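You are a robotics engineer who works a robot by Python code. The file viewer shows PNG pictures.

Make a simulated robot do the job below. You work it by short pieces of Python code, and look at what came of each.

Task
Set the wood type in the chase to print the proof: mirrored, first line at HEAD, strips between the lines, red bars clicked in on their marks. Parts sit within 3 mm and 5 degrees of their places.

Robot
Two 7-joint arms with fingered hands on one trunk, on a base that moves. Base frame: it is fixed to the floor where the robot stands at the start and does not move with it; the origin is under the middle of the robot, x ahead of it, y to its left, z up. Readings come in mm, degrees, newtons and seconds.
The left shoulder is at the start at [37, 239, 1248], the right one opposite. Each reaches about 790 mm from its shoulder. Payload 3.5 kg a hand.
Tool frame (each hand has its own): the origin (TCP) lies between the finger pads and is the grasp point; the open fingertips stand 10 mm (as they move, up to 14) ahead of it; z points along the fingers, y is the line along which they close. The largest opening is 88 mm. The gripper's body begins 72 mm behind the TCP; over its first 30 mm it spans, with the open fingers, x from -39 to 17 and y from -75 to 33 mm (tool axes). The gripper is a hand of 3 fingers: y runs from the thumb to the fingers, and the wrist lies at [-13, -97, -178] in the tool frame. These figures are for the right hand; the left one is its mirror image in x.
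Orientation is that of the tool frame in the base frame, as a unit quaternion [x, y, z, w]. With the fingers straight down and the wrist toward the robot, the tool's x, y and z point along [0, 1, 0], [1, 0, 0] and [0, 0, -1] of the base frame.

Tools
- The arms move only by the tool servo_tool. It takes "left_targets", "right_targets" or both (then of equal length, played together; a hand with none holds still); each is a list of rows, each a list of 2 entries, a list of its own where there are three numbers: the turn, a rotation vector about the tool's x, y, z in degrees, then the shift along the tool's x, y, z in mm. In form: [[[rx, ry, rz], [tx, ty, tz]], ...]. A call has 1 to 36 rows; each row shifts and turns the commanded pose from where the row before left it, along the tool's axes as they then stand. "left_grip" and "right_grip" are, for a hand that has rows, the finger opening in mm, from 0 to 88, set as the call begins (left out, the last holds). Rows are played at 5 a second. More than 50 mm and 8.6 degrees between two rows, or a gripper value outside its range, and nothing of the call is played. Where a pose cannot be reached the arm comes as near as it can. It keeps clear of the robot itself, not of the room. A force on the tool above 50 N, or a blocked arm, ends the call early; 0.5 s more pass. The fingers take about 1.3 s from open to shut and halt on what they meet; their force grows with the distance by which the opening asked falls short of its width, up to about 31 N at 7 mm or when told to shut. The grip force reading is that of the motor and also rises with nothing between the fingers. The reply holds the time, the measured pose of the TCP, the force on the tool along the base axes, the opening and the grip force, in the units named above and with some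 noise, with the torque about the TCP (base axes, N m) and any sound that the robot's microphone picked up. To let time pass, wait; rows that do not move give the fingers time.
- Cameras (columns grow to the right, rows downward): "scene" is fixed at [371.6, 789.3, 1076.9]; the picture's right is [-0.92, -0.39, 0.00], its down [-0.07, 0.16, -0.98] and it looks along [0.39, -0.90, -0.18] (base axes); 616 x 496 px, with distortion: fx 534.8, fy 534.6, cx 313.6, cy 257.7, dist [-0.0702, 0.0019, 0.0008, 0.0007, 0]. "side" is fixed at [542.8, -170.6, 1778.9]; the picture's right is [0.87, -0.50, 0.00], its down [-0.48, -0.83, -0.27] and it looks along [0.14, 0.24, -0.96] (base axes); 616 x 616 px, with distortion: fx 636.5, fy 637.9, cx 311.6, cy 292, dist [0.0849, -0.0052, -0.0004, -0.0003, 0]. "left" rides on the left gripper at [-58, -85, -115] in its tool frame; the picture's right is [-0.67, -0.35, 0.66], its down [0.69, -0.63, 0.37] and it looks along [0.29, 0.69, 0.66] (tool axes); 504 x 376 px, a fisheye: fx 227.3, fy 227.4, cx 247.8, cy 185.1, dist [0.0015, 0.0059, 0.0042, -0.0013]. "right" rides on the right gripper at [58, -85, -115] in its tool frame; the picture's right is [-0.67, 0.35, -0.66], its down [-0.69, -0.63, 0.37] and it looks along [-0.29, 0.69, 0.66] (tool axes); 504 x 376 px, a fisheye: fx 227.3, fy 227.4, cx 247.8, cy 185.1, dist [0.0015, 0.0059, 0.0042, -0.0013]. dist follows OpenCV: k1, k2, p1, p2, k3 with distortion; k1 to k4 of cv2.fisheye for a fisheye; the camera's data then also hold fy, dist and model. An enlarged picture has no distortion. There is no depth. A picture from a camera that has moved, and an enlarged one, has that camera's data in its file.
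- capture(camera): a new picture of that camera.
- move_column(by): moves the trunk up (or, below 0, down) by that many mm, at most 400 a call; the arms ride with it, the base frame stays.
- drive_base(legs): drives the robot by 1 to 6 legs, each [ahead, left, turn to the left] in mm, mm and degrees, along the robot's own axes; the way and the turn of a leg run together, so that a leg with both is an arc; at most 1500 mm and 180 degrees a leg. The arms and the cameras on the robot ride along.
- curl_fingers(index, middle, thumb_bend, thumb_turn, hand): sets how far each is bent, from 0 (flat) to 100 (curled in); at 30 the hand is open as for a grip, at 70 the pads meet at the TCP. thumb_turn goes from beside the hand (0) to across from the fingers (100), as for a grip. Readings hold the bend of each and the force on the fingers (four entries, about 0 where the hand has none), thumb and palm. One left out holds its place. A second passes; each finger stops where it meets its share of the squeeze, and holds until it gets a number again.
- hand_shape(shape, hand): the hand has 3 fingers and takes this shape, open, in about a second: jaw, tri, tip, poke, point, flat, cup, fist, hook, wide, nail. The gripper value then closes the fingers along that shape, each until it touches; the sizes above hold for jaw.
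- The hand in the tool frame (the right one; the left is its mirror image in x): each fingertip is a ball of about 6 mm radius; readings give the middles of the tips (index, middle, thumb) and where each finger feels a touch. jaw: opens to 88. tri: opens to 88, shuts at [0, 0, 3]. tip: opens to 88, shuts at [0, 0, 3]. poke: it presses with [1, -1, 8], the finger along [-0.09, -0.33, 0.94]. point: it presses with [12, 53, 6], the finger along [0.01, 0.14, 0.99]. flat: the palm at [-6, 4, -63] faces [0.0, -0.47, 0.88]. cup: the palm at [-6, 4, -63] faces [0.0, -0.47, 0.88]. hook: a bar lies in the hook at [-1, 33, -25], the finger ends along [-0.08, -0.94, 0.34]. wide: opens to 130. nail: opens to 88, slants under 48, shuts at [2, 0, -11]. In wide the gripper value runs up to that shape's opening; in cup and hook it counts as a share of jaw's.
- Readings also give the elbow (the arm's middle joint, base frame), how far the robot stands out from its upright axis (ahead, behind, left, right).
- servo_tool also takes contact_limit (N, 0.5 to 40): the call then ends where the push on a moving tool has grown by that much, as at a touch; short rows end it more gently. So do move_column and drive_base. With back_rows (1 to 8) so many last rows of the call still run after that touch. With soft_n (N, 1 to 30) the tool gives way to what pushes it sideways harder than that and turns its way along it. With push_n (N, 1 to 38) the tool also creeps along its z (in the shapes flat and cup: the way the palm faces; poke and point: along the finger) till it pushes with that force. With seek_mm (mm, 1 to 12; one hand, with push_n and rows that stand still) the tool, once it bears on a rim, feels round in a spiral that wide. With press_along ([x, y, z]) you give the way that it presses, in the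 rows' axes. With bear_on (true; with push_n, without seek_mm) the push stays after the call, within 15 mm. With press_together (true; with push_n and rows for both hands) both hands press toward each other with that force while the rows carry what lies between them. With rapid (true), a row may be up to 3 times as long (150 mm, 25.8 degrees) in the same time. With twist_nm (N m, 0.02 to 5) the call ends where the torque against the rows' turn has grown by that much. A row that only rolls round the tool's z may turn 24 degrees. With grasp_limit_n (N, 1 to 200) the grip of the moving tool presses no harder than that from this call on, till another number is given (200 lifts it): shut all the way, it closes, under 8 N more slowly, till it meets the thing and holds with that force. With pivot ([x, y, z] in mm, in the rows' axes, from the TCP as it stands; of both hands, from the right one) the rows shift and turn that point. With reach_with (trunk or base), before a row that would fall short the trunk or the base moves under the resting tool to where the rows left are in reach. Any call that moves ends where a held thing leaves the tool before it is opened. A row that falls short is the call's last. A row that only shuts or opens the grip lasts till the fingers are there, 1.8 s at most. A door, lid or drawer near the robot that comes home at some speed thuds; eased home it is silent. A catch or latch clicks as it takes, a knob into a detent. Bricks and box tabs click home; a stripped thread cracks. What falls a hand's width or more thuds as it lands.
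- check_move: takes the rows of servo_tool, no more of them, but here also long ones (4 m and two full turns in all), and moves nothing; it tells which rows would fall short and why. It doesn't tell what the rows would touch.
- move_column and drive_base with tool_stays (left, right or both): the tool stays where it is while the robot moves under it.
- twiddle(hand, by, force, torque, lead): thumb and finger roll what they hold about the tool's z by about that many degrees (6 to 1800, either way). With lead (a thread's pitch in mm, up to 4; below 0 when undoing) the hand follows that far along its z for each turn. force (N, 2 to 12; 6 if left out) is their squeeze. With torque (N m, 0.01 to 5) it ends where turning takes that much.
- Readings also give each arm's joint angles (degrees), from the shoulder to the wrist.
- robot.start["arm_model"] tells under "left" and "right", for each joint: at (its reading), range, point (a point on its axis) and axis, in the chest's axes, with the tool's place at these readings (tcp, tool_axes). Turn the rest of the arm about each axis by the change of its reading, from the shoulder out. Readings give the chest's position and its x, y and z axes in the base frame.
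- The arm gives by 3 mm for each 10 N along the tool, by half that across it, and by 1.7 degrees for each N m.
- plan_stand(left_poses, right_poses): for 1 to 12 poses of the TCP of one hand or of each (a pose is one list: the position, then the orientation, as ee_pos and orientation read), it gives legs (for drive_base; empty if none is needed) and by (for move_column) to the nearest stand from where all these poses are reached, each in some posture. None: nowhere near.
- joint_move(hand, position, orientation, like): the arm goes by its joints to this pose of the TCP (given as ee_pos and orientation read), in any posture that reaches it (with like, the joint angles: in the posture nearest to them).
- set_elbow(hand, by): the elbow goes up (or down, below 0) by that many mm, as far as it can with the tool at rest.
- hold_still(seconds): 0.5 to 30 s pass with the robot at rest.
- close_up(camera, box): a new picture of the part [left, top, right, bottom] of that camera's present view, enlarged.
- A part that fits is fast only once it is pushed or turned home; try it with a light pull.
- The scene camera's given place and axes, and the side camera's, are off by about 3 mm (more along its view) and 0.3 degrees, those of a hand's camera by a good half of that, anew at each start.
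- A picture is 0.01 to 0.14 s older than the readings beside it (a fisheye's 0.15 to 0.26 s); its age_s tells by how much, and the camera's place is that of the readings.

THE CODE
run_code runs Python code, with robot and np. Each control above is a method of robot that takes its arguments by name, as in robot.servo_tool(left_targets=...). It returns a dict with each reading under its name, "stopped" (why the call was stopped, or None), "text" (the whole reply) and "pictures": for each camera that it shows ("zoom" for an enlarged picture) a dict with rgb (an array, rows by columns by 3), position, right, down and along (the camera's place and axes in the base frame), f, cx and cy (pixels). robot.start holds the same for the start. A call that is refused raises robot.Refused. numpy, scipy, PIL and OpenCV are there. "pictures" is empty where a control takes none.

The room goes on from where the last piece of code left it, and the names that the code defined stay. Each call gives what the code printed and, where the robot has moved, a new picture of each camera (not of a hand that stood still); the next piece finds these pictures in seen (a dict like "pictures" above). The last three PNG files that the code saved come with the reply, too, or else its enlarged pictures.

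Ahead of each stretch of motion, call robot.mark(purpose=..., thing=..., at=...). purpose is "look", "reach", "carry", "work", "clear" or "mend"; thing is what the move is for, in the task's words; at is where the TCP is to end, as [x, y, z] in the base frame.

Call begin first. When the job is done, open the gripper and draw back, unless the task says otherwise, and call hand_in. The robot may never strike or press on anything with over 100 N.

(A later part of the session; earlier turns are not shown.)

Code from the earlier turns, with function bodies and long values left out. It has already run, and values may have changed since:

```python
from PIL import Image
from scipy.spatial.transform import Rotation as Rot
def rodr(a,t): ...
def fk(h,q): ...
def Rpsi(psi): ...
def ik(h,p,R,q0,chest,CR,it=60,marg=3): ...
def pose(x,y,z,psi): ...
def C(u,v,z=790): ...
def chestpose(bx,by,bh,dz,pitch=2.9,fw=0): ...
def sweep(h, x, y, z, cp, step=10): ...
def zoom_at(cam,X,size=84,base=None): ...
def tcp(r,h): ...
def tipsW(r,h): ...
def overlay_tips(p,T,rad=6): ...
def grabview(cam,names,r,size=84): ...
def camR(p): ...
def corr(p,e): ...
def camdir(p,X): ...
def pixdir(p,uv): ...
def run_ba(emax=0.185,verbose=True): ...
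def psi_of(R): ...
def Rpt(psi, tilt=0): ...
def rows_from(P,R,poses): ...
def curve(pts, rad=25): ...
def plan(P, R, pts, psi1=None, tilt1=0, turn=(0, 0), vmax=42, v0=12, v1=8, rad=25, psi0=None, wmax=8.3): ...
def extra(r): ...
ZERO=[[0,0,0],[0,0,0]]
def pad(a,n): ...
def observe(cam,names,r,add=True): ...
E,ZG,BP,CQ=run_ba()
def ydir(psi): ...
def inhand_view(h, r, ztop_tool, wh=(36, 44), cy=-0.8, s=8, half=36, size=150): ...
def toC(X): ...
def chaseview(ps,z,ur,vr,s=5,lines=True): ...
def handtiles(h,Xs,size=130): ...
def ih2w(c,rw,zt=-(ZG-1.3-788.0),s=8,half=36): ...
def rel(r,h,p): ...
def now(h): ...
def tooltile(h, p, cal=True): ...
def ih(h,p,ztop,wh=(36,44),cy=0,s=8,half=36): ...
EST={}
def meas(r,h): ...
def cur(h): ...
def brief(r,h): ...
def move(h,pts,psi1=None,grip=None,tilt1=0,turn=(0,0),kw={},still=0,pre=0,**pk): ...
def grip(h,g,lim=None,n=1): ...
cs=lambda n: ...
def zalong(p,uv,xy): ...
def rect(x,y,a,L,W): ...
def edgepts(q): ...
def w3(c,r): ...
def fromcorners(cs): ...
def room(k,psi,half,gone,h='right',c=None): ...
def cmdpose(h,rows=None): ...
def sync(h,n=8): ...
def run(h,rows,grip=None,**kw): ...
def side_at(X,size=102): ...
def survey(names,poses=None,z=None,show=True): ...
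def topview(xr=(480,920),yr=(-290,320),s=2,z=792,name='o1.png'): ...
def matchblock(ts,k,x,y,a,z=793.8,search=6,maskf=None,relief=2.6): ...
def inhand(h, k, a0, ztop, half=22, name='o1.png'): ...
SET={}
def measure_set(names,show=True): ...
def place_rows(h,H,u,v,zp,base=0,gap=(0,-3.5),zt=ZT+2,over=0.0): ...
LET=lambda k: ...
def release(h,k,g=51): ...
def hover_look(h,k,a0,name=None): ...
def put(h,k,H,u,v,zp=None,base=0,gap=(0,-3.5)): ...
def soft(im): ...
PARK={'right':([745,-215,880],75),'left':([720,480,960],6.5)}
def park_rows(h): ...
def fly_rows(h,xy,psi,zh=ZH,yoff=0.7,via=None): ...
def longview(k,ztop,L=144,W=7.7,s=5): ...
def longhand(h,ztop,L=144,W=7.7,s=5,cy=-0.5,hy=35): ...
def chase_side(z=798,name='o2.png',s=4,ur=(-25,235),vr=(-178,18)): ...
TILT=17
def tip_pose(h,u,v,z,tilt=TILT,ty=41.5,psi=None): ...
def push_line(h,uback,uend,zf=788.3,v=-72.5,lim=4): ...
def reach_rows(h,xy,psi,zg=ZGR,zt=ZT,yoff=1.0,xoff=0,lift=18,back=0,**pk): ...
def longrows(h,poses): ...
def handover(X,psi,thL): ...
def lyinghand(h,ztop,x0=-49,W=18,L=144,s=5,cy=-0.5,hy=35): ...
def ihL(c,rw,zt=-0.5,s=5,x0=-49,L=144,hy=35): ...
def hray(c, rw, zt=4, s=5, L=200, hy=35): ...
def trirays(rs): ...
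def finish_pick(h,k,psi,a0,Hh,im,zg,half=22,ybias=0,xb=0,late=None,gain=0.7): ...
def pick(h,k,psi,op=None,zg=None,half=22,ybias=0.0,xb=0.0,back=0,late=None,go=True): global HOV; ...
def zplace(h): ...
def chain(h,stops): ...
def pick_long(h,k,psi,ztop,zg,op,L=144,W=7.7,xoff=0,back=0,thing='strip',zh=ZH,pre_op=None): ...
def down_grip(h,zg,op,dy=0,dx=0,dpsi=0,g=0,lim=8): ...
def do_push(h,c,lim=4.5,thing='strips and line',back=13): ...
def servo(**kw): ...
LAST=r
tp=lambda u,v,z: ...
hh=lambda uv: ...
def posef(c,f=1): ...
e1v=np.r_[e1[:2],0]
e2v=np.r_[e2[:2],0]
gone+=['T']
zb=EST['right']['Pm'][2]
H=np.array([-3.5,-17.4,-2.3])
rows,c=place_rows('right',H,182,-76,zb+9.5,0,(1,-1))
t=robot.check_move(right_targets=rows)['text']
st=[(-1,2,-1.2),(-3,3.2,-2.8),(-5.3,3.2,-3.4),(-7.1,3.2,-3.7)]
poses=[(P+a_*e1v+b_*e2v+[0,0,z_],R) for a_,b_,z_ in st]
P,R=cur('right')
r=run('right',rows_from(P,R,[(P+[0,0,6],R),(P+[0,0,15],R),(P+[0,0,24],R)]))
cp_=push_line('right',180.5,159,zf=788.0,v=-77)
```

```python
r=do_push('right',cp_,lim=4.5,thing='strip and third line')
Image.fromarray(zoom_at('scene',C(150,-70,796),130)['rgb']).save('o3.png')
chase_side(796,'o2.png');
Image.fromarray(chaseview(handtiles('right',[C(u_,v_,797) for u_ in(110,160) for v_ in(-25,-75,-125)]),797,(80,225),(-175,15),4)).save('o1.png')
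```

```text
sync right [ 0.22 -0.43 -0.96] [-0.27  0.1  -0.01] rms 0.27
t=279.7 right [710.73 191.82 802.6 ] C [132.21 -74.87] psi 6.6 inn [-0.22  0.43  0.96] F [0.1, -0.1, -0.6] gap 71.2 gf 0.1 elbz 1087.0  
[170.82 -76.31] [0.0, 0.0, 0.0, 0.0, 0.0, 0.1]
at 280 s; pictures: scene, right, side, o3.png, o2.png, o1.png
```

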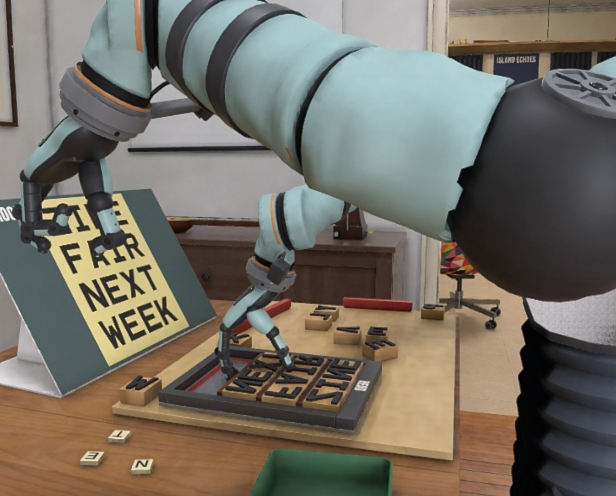

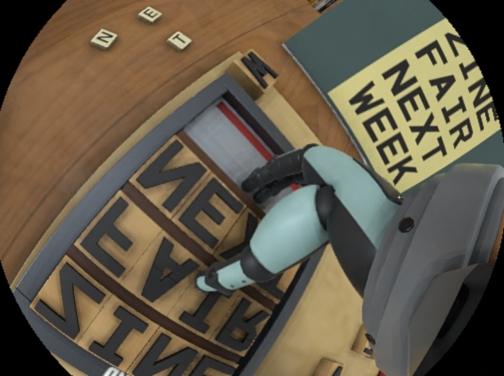

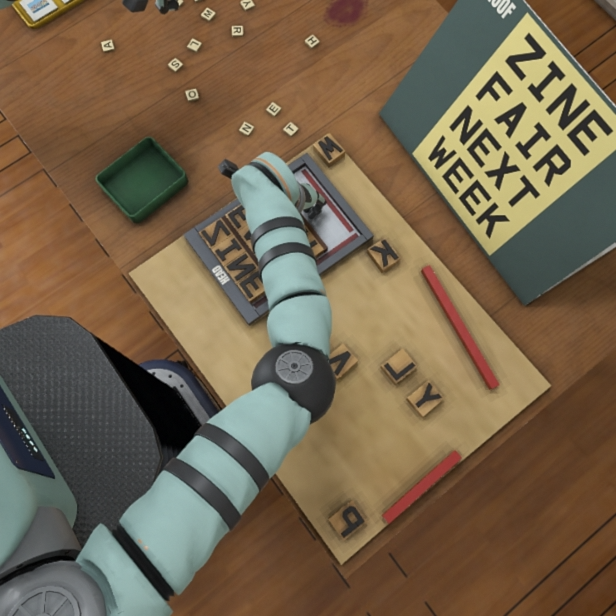

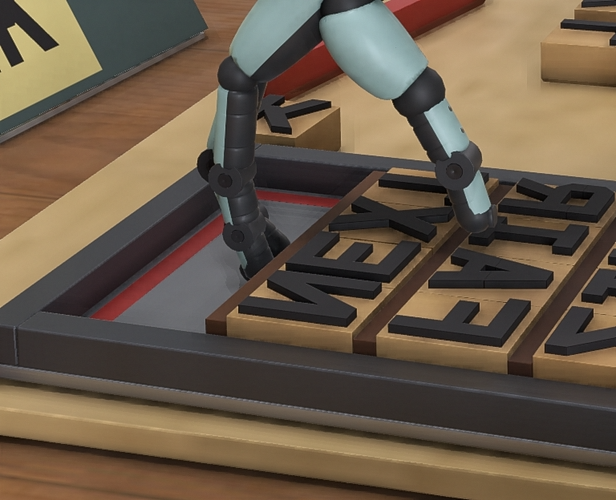

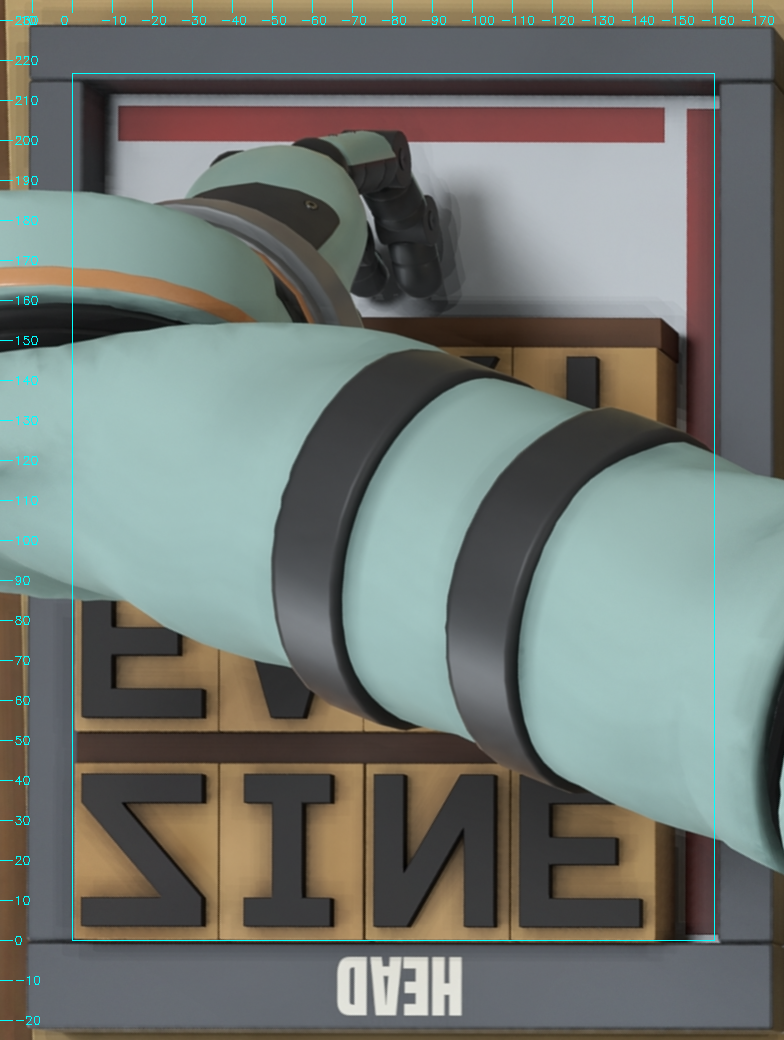

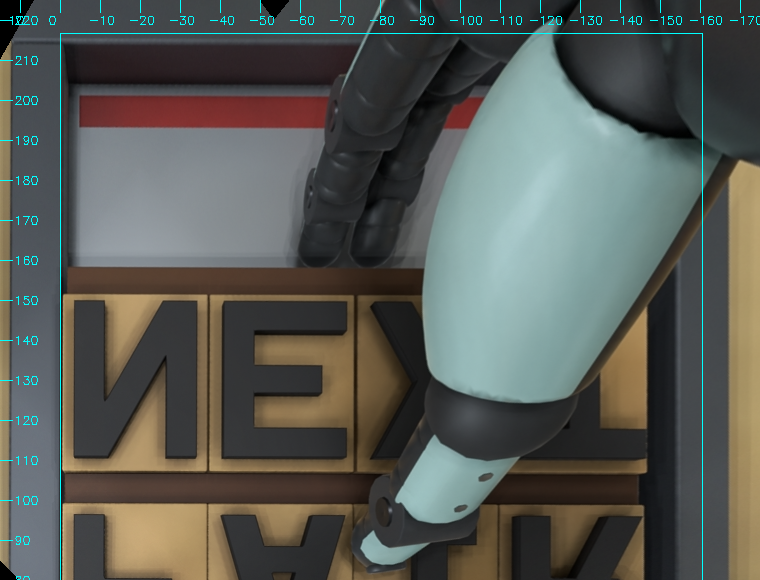

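```python
gone+=['S2']
PL,RL=cur('left');print(PL,psi_of(RL),EST['left']['Pm'],LAST['left_finger_gap'])
print('W',chain('left',[([836,279,840],8),([836,279,791],8),([836,279,840],8),(C(179,-21,840),-83.4),(C(179,-19,800),-83.4),(C(179,-19,840),-83.4),([592,5,840],-130),([592,5,791],-130),([592,5,840],-130),(C(179,-57,840),6.6),(C(179,-55,808),6.6),(C(179,-55,840),6.6),([615,-58,840],-80),([615,-58,791],-80),([615,-58,840],-80),(C(179,-91,840),6.6),(C(179,-91,808),6.6)]))
print('W98',chain('left',[([836,279,840],98),([836,279,791],98)]))
print(room('W',8,18,gone,'left'),room('E3',-130,22,gone,'left'),room('E2',-80,22,gone+['E3'],'left'),room('K',4,18,gone))
P,R=cur('right')
print('K',chain('right',[(P+[0,0,45],6.6,17),([790,-190,880],20),([818,69,840],4),([818,69,791],4),([818,69,840],4),(C(179,-128,840),96.6),(C(179,-127,808),96.6)]))
```

```text
[ 720.  480. 1000.] 6.49997702683787 [720.77 478.92 999.  ] 42.6
W left hand would fall short: row 7, 8, 9, 10, 11, 12, 13, 14, 15, 16, 17 (row 7: the arm would meet the other arm; short by 206.0 mm and 33.0 degrees; the last pose is in reach with the trunk moved by -150.0 mm; with reach_with the robot looks for a place from which the rows are in reach)
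W98 left hand would fall short: row 1, 2 (row 1: the arm is stretched; short by 34.0 mm and 11.0 degrees; the last pose is in reach with the trunk moved by -150.0 mm; with reach_with the robot looks for a place from which the rows are in reach)
[(99, ''), (17.7, 'chase')] [(99, ''), (75.6, 'chase')] [(99, ''), (99, '')] [(99, ''), (99, '')]
K every row is in reach
at 280 s; pictures: scene, side
```

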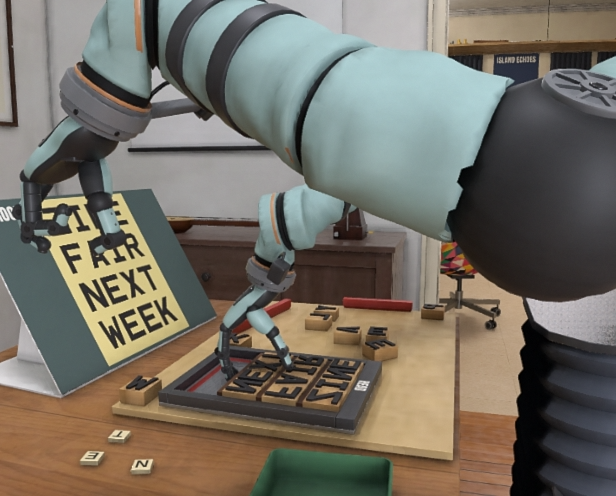

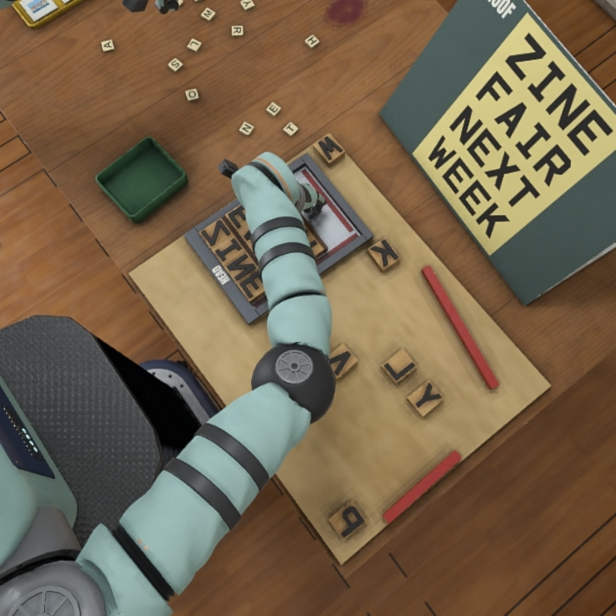

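```python
o,e=survey(['W'])['W'];print(o,e);BP['W']=o if e<0.22 else BP['W']
robot.mark(purpose='reach',thing='type block W',at=[*BP['W'][:2].round().tolist(),792])
r=robot.hand_shape(shape='jaw',hand='left');print(r['left_finger_gap'],r['left_fingertips'])
psiW=BP['W'][2]+90
PARK['right']=([800,-180,880],15)
rr_=park_rows('right')
rl_,g=fly_rows('left',BP['W'],psiW,yoff=0.7+1.0)
n_=max(len(rr_),len(rl_)+3);print(len(rr_),len(rl_))
rl_=[ZERO]*(n_-len(rl_))+rl_;rr_=rr_+[ZERO]*(n_-len(rr_))
t=robot.check_move(left_targets=rl_,right_targets=rr_)['text'];print(t[:300]);assert t.startswith('every')
r=servo(left_targets=rl_+[ZERO]*2,right_targets=rr_+[ZERO]*2,left_grip=44,right_grip=50);brief(r,'left');brief(r,'right')
Hh,e,im=hover_look('left','W',-90);Image.fromarray(im).save('o1.png')
HOV=('left','W',psiW,-90,Hh,im,792.0,18,1.0,0,None)
measure_set(['Z','I1','N1','E4','F','A','I2','R']);
for k_ in ['N2','E1','X','T']:SET[k_][0]=126
measure_set(['N2','E1','X','T']);chase_side(796,'o2.png');
```

```text
survey W:[-0.0, -0.1, 0.5]/0.19
[835.75 278.49 -81.31] 0.18705107271671295
77.2 [[-4.5, 49.0, 2.5], [8.5, 43.6, 4.5], [-1.6, -49.8, 0.2]]
13 10
every row is in reach
left fingertips at the last pose, as now bent (base frame): [[888.0, 281.0, 813.0], [886.0, 294.0, 812.0], [788.0, 270.0, 814.0]]
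right fingertips at the last pose, as now bent (base frame): [[839.0, -164.0, 877.0], [843.0, -178.0, 877.0], [759.0, -191.0, 878.0]]
t=284.4 left [837.43 278.74 816.  ] C [268.05  -3.09] psi 8.7 inn [ 1.1  -0.56 -0.87] F [-0.1, 0.4, -0.9] gap 43.9 gf 0.1 elbz 994.3  
t=284.4 right [ 800. -180.  880.] C [ 178.14 -454.49] psi 15.0 inn [ 2.42 -0.03  1.67] F [-1.3, -0.1, -0.4] gap 50.3 gf 0.0 elbz 1157.1  
  hover W [-1.    3.02  1.56] 0.18
  in chase Z:[22.3, -19.0, 0.0]/0.12 I1:[22.2, -55.3, -0.1]/0.06 N1:[22.1, -91.8, -0.1]/0.14 E4:[22.0, -128.0, -0.1]/0.13 F:[74.1, -19.0, -0.8]/0.08 A:[74.3, -55.3, -0.1]/0.09 I2:[74.1, -91.3, -0.1]/0.07 R:[74.0, -127.2, -0.0]/0.09
  in chase N2:[126.4, -19.3, -0.1]/0.16 E1:[126.3, -55.4, -0.2]/0.15 X:[126.1, -92.3, -0.2]/0.09 T:[126.0, -128.4, -0.3]/0.09
at 284 s; pictures: scene, right, left, side, o1.png, o2.png
```

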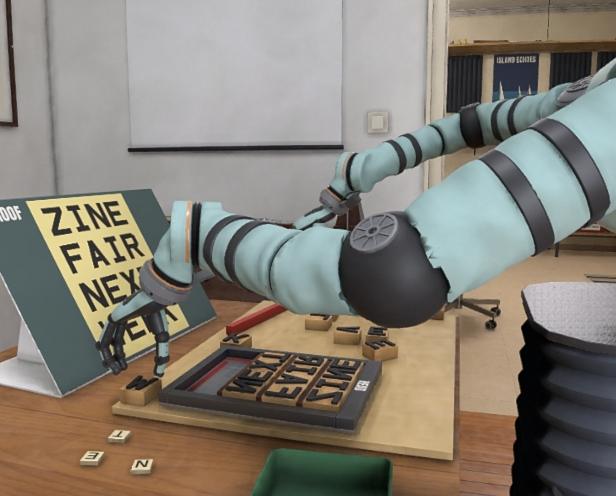

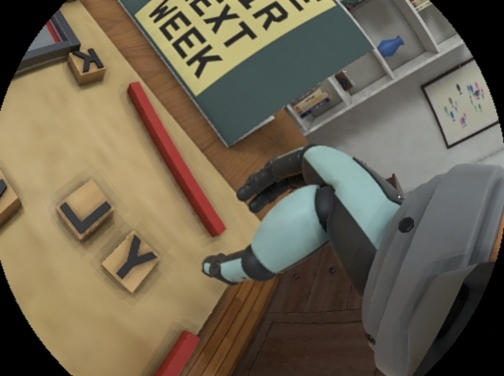

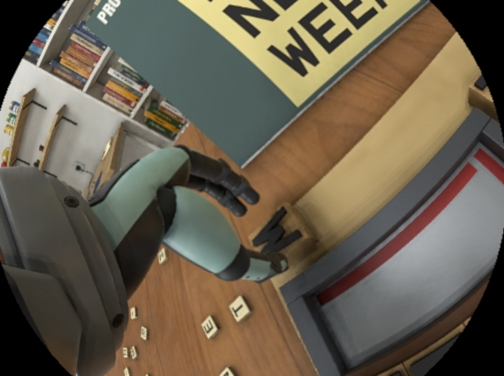

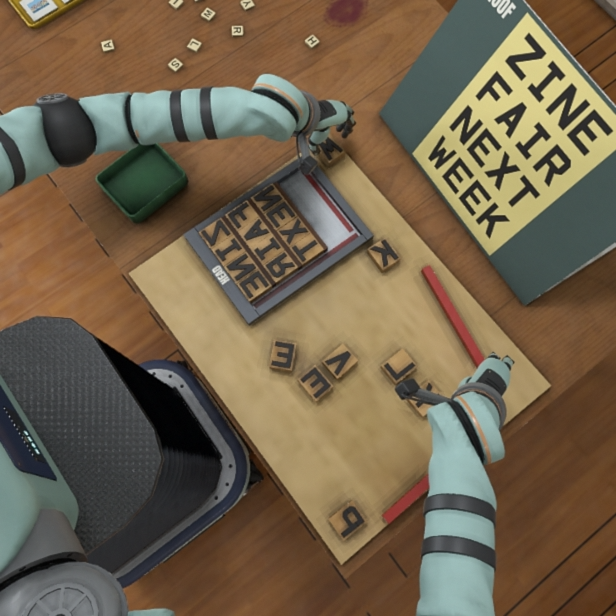

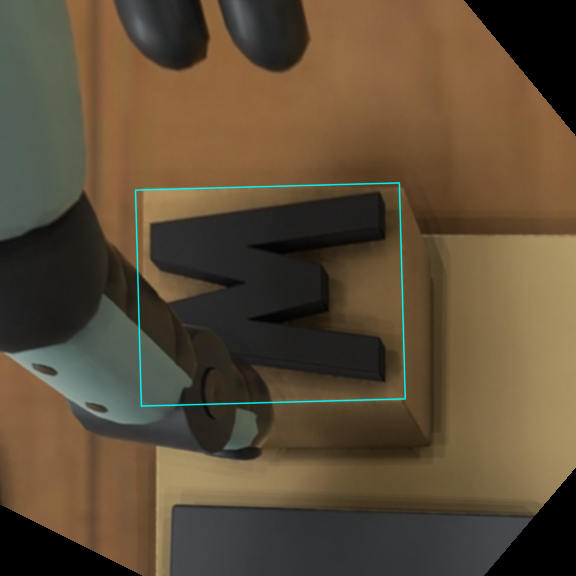

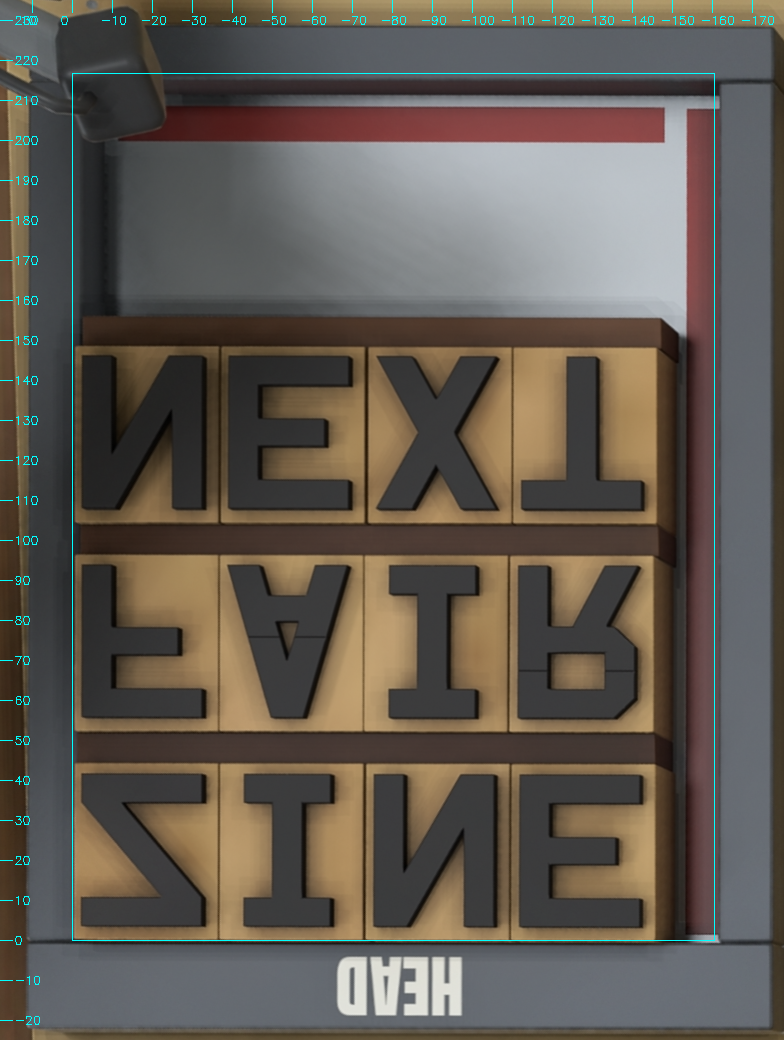

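```python
print(LAST['left_fingertips'])
HOV=('left','W',psiW,-90,Hh,im,792.6,18,0.7,0,None)
H=finish_pick(*HOV,gain=0.75);zb=EST['left']['Pm'][2];print(H,zb,LAST['left_fingertips'],tipsW(LAST,'left')[:,2])
Image.fromarray(zoom_at('scene',cur('left')[0],84)['rgb']).save('o2.png')
```

```text
[[-5.9, 28.0, 3.6], [9.3, 27.9, 3.0], [0.6, -28.6, 2.0]]
t=285.2 left [837.38 281.02 792.6 ] C [268.27  -0.82] psi 9.5 inn [ 1.67 -0.85 -1.35] F [-0.3, -0.2, -0.1] gap 43.9 gf 0.0 elbz 985.9  
t=286.3 left [837.38 281.02 792.6 ] C [268.27  -0.82] psi 9.5 inn [ 1.55 -0.75 -1.34] F [0.6, -0.7, 0.9] gap 32.8 gf 10.4 elbz 988.7  
   fingers [5.9, 2.5, 0.2, 0.1, 8.4, 0.0]
  inhand W [-1.28 -0.78  0.9 ] 0.14
[-1.28 -0.78  0.9 ] 791.2628330039084 [[-5.3, 21.6, 3.1], [8.7, 21.6, 3.5], [0.0, -22.4, 1.6]] [788.33 787.97 789.96]
at 286 s; pictures: scene, left, side, o1.png, o2.png
```

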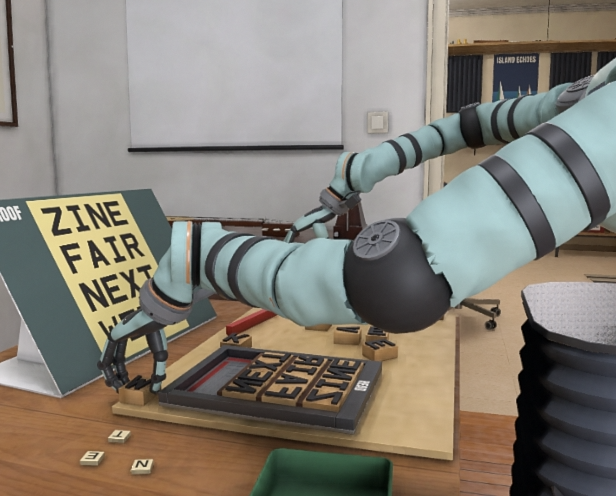

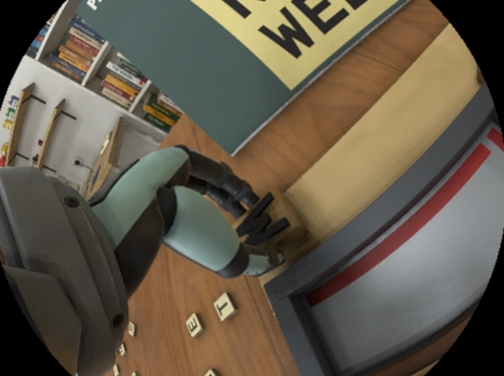

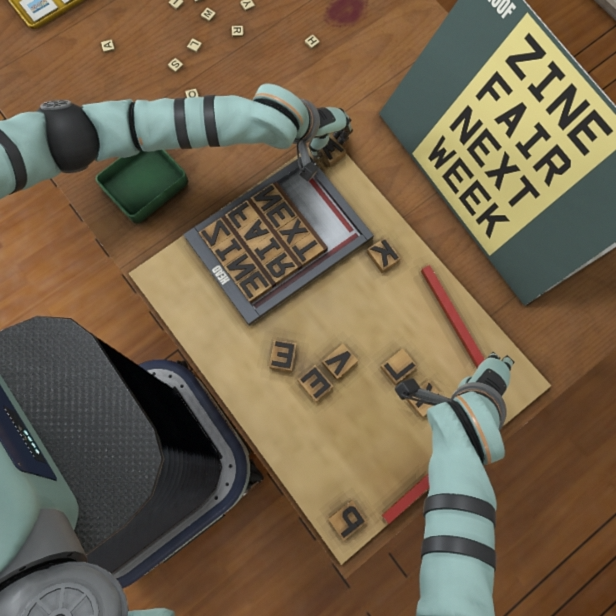

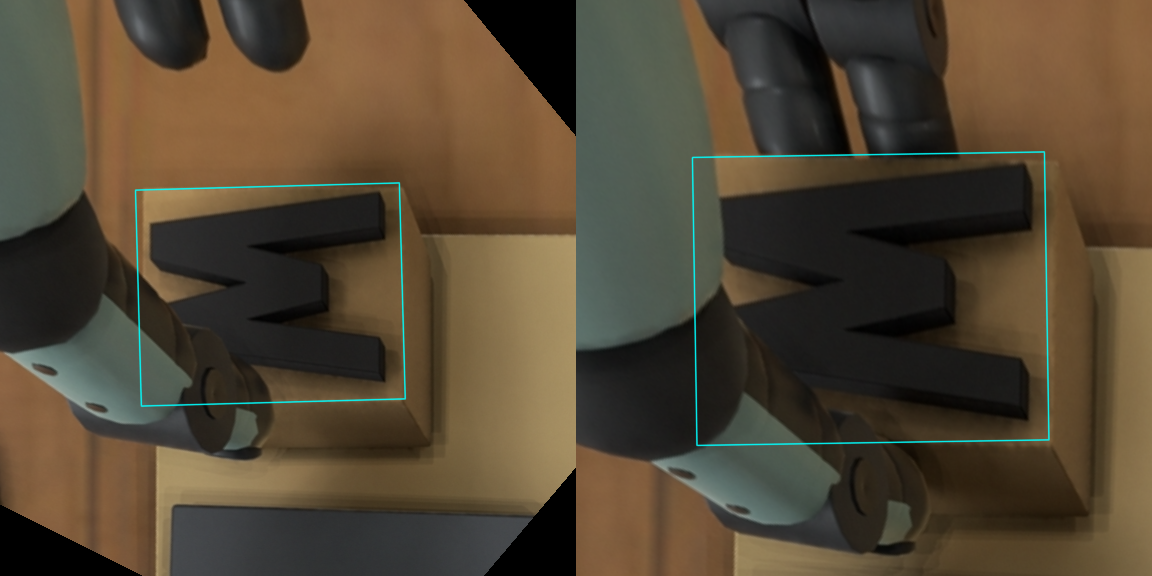

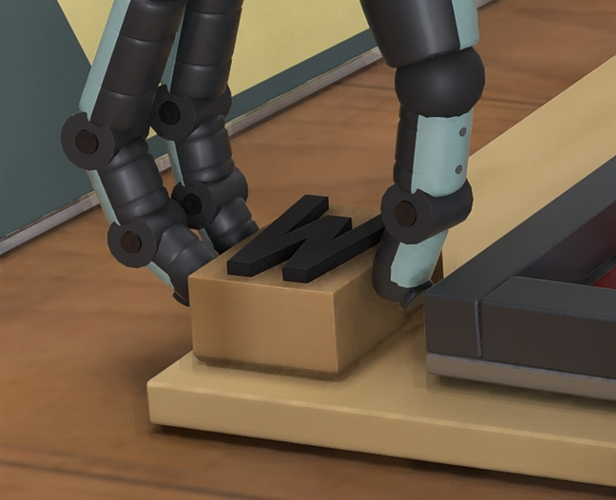

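```python
r=put('left','W',H,183,-23,zp=805.5,base=-90,gap=(1,-1));print('lift over board',EST['left']['Pm'][2]-zb)
c=cur('left')[0]
Image.fromarray(np.hstack([ih('left',zoom_at('left',c,170),1.0,wh=(44,36),cy=-1.3,s=5,half=50),zoom_at('scene',c,84)['rgb']])).save('o2.png')
chase_side(798,'o3.png');
```

```text
t=290.2 left [756.13 247.99 805.5 ] C [183.76 -24.29] psi -84.3 inn [ 1.61 -0.17 -1.6 ] F [0.7, 0.3, -1.0] gap 32.4 gf 9.7 elbz 1003.3  
  mean F [-0.02, 0.32, -0.31]
lift over board 12.63206836818847
at 290 s; pictures: scene, left, side, o2.png, o3.png
```

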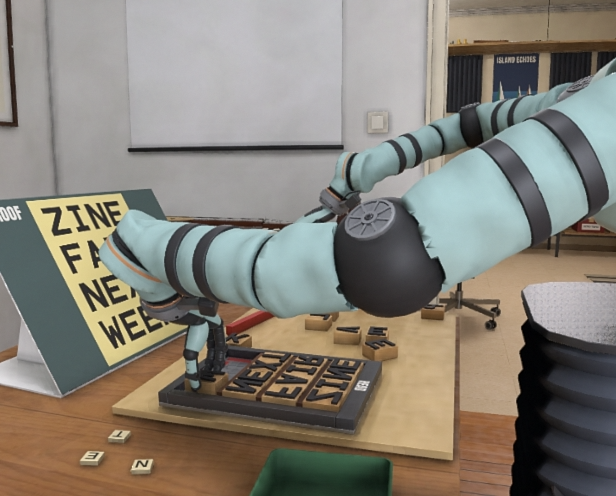

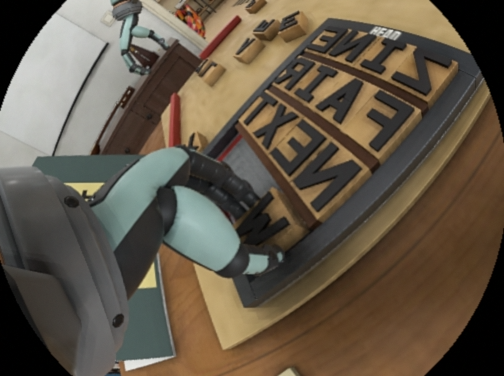

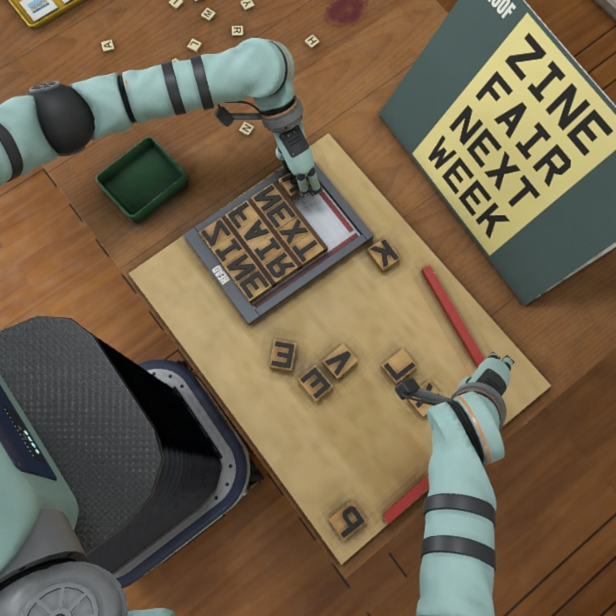

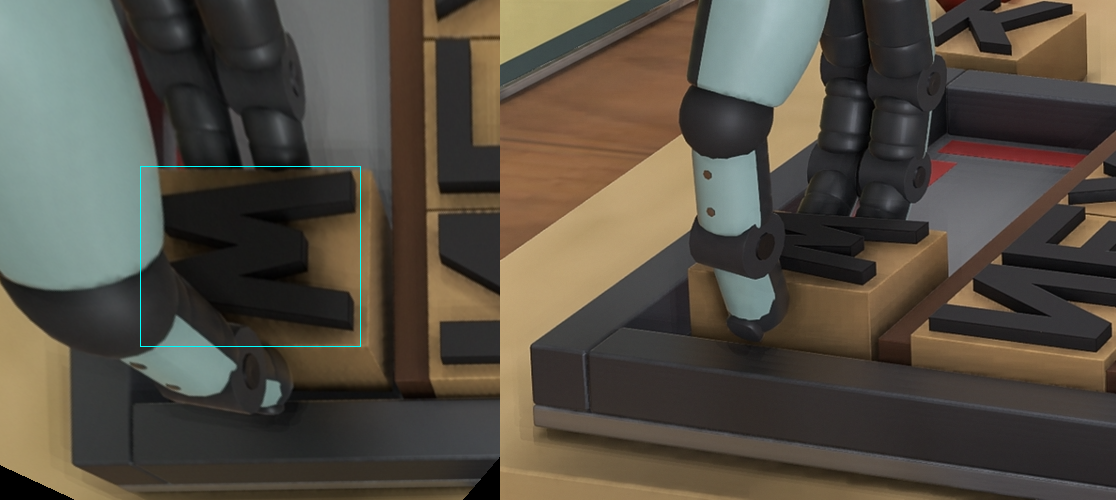

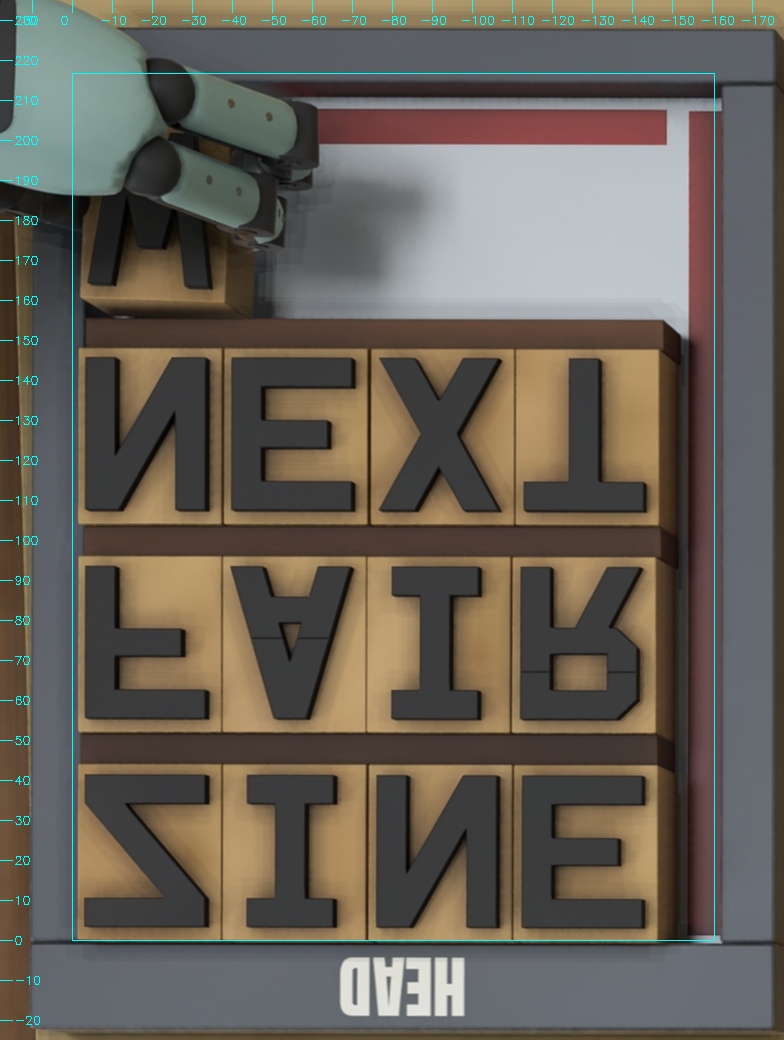

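```python
def nudge(h,du,dv,dz,dpsi=0,n=3,still=2,**kw):
    P,R=cur(h);poses=[(P+(du*e1v+dv*e2v+[0,0,dz])*f,Rot.from_rotvec([0,0,np.radians(dpsi*f)]).as_matrix()@R) for f in np.sin(np.linspace(0,np.pi/2,n+1)[1:])]
    r=run(h,rows_from(P,R,poses)+[ZERO]*still,**kw)
    if still>=2:print('  mean F',r.get(h+'_mean force'))
    return r
robot.mark(purpose='carry',thing='type block W',at=C(181,-21,804).round().tolist())
r=nudge('left',-2.5,3.1,-1.6,1.3)
c=cur('left')[0]
Image.fromarray(np.hstack([ih('left',zoom_at('left',c,170),1.0,wh=(44,36),cy=-1.3,s=5,half=50),zoom_at('scene',c,84)['rgb']])).save('o1.png')
assert np.linalg.norm(r['left_mean force'])<5
r=release('left','type block W',44)
Image.fromarray(np.hstack([ih('left',zoom_at('left',c,170),-4.0,wh=(44,36),cy=-1.3,s=5,half=50),zoom_at('scene',c,84)['rgb']])).save('o2.png')
chase_side(798,'o3.png');
```

```text
t=291.3 left [753.29 250.79 803.9 ] C [181.26 -21.19] psi -83.0 inn [ 1.68 -0.05 -1.68] F [0.2, -0.3, 0.4] gap 32.4 gf 10.0 elbz 1002.6  
  mean F [0.5, -0.04, -0.2]
t=292.5 left [753.29 250.79 803.9 ] C [181.26 -21.19] psi -83.0 inn [ 1.56 -0.18 -1.58] F [0.1, -0.1, -0.2] gap 42.1 gf 0.0 elbz 1002.6  
   fingers [0.0, 0.0, 0.0, 0.0, 0.0, 0.1]
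at 293 s; pictures: scene, left, side, o1.png, o2.png, o3.png
```

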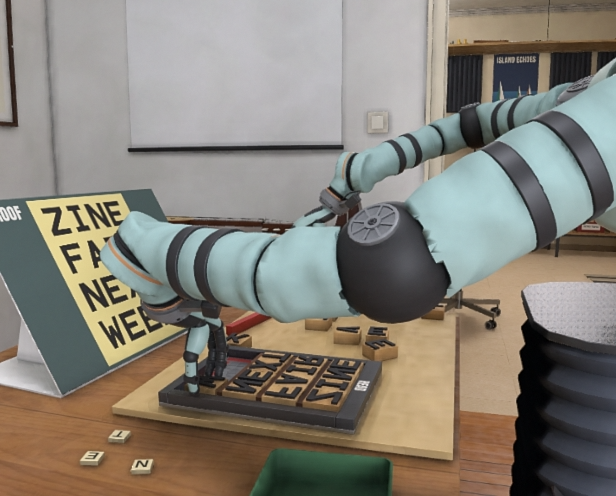

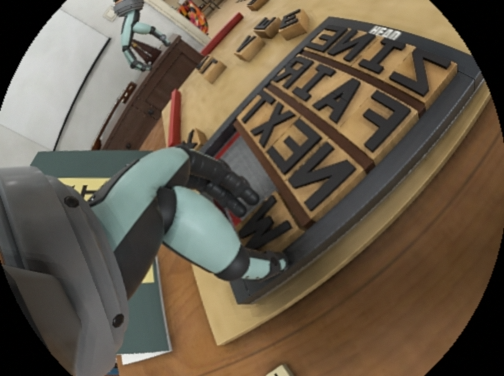

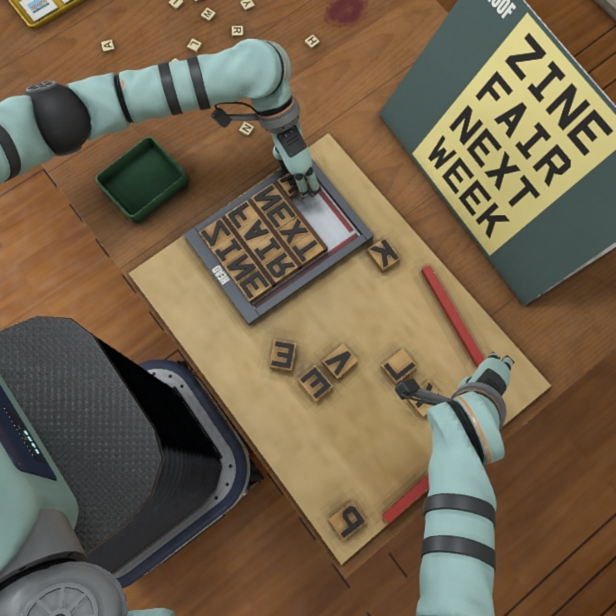

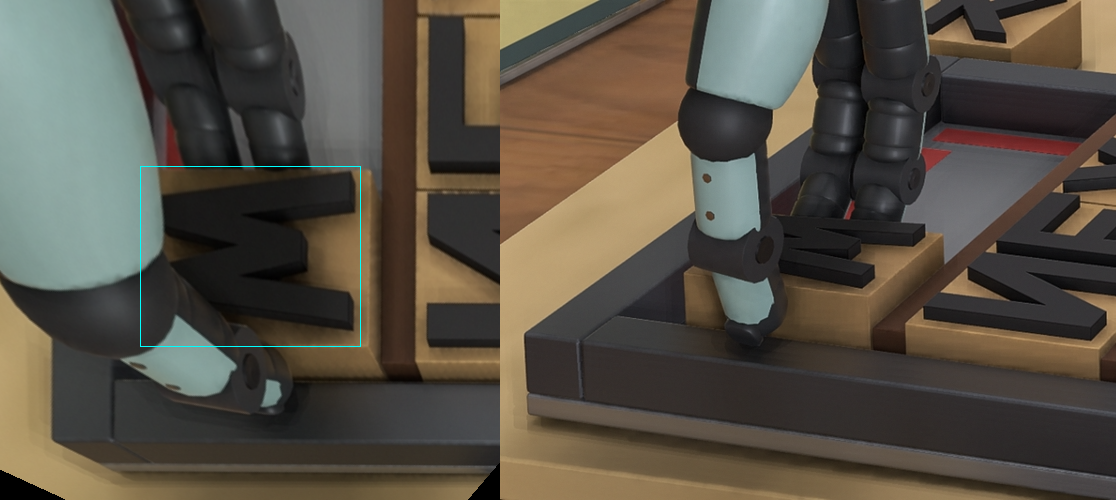

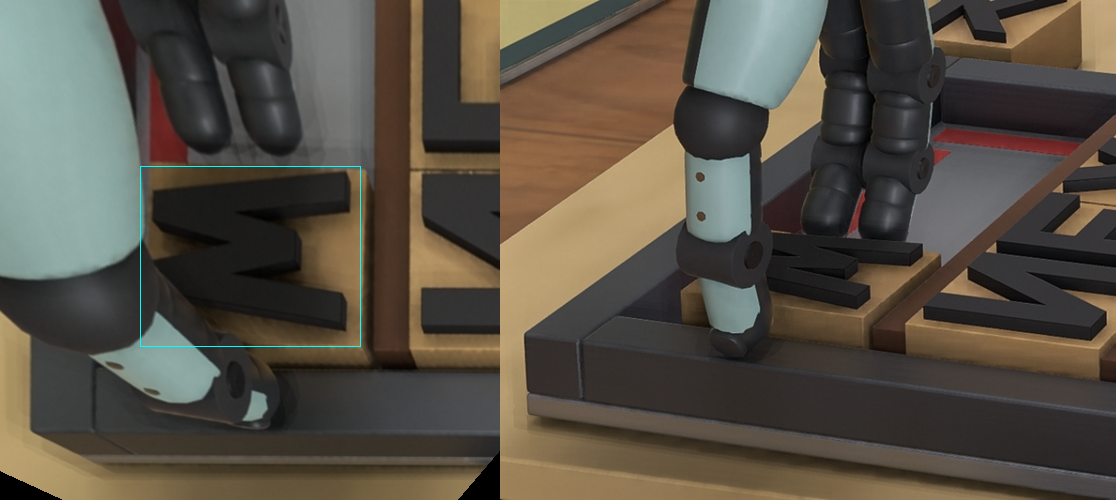

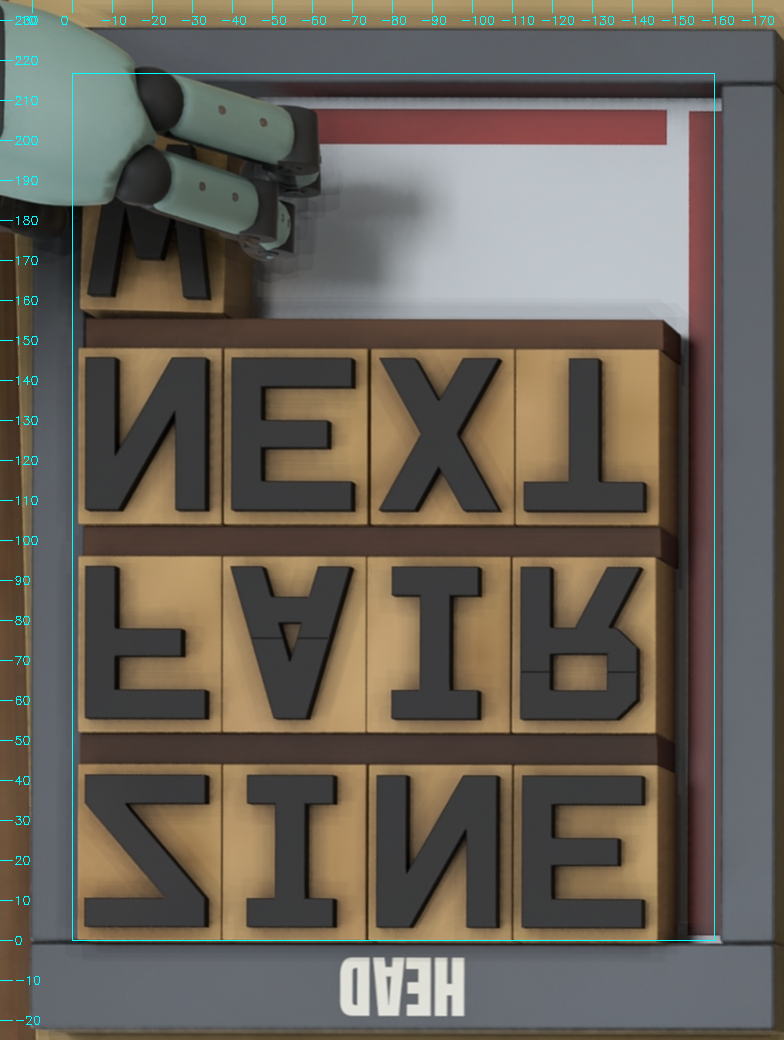

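```python
gone+=['W'];SET['W']=np.array([179.2,-19.3,0.])
P,R=cur('left')
t=chain('left',[(P+[0,0,38],-83),([592,5,840],-130),([592,5,791],-130),([592,5,840],-130),(C(179,-57,840),6.6),(C(179,-55,808),6.6),(C(179,-55,840),6.6),([615,-58,840],-80),([615,-58,791],-80),([615,-58,840],-80),(C(179,-91,840),6.6),(C(179,-91,808),6.6)]);print(t)
assert t.startswith('every')
pick('left','E3',BP['E3'][2]-180,op=56,zg=792.6,go=False)
measure_set(['W']);
```

```text
every row is in reach
  survey E3:[-0.0, 0.0, 0.1]/0.13
t=295.2 left [591.9    4.82 816.  ] C [  -7.34 -246.97] psi -129.6 inn [ 0.78 -0.57 -2.19] F [0.1, -0.6, -0.1] gap 53.7 gf 0.1 elbz 976.7  
  hover E3 [-1.72  2.37  0.04] 0.1
  in chase W:[179.5, -20.1, -1.3]/0.17
at 295 s; pictures: scene, left, side, o1.png
```

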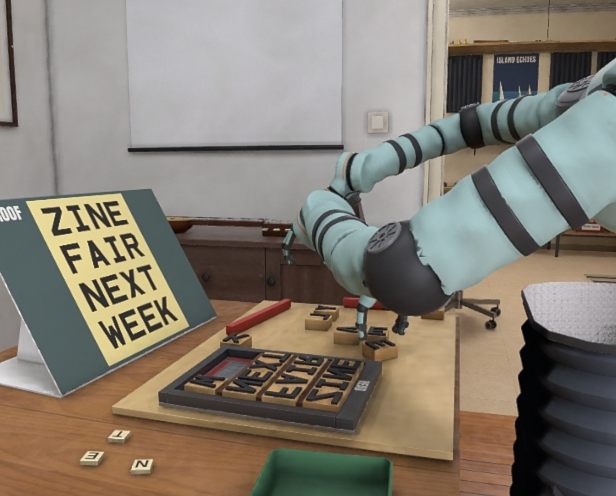

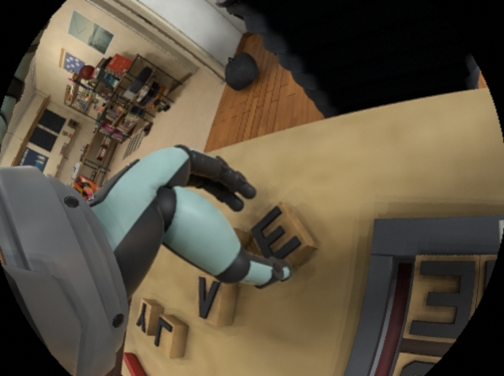

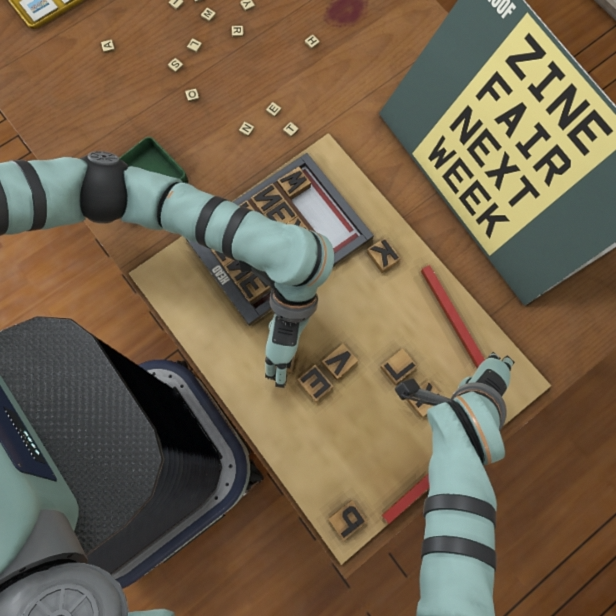

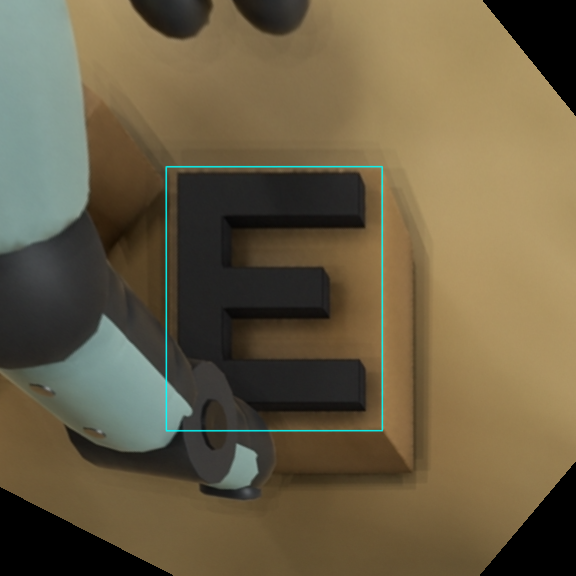

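```python
HOV=HOV[:6]+(793.3,)+HOV[7:]
H=finish_pick(*HOV,gain=0.75);zb=EST['left']['Pm'][2];print(H,zb,tipsW(LAST,'left')[:,2])
r=put('left','E3',H,182,-60,zp=zb+6+13.5+1.5,gap=(1,-1));print('lift over board',EST['left']['Pm'][2]-zb,tipsW(LAST,'left')[:,2])
c=cur('left')[0]
Image.fromarray(np.hstack([ih('left',zoom_at('left',c,170),1.0,cy=-1.3,s=5,half=50),zoom_at('scene',c,84)['rgb']])).save('o2.png')
chase_side(798,'o3.png');
```

```text
t=296.0 left [593.75   4.28 793.3 ] C [  -5.56 -247.73] psi -129.6 inn [ 0.54 -0.87 -1.66] F [-1.0, 0.2, 0.0] gap 53.7 gf 0.0 elbz 967.3  
t=297.2 left [593.75   4.28 793.3 ] C [  -5.56 -247.73] psi -129.6 inn [ 0.61 -0.67 -1.46] F [-0.5, -0.2, -0.9] gap 40.0 gf 9.9 elbz 967.3  
   fingers [5.6, 2.6, 0.1, 0.0, 8.2, 0.0]
  inhand E3 [-0.15  1.07  0.38] 0.08
[-0.15  1.07  0.38] 791.8373286117285 [787.55 788.14 789.65]
t=301.9 left [758.76 211.27 812.84] C [182.15 -61.07] psi 6.2 inn [ 0.93 -0.37 -0.44] F [1.1, 0.0, -0.4] gap 38.0 gf 9.3 elbz 939.5  
  mean F [0.03, 0.08, -0.36]
lift over board 20.55518139348237 [809.26 809.08 809.73]
at 302 s; pictures: scene, left, side, o1.png, o2.png, o3.png
```

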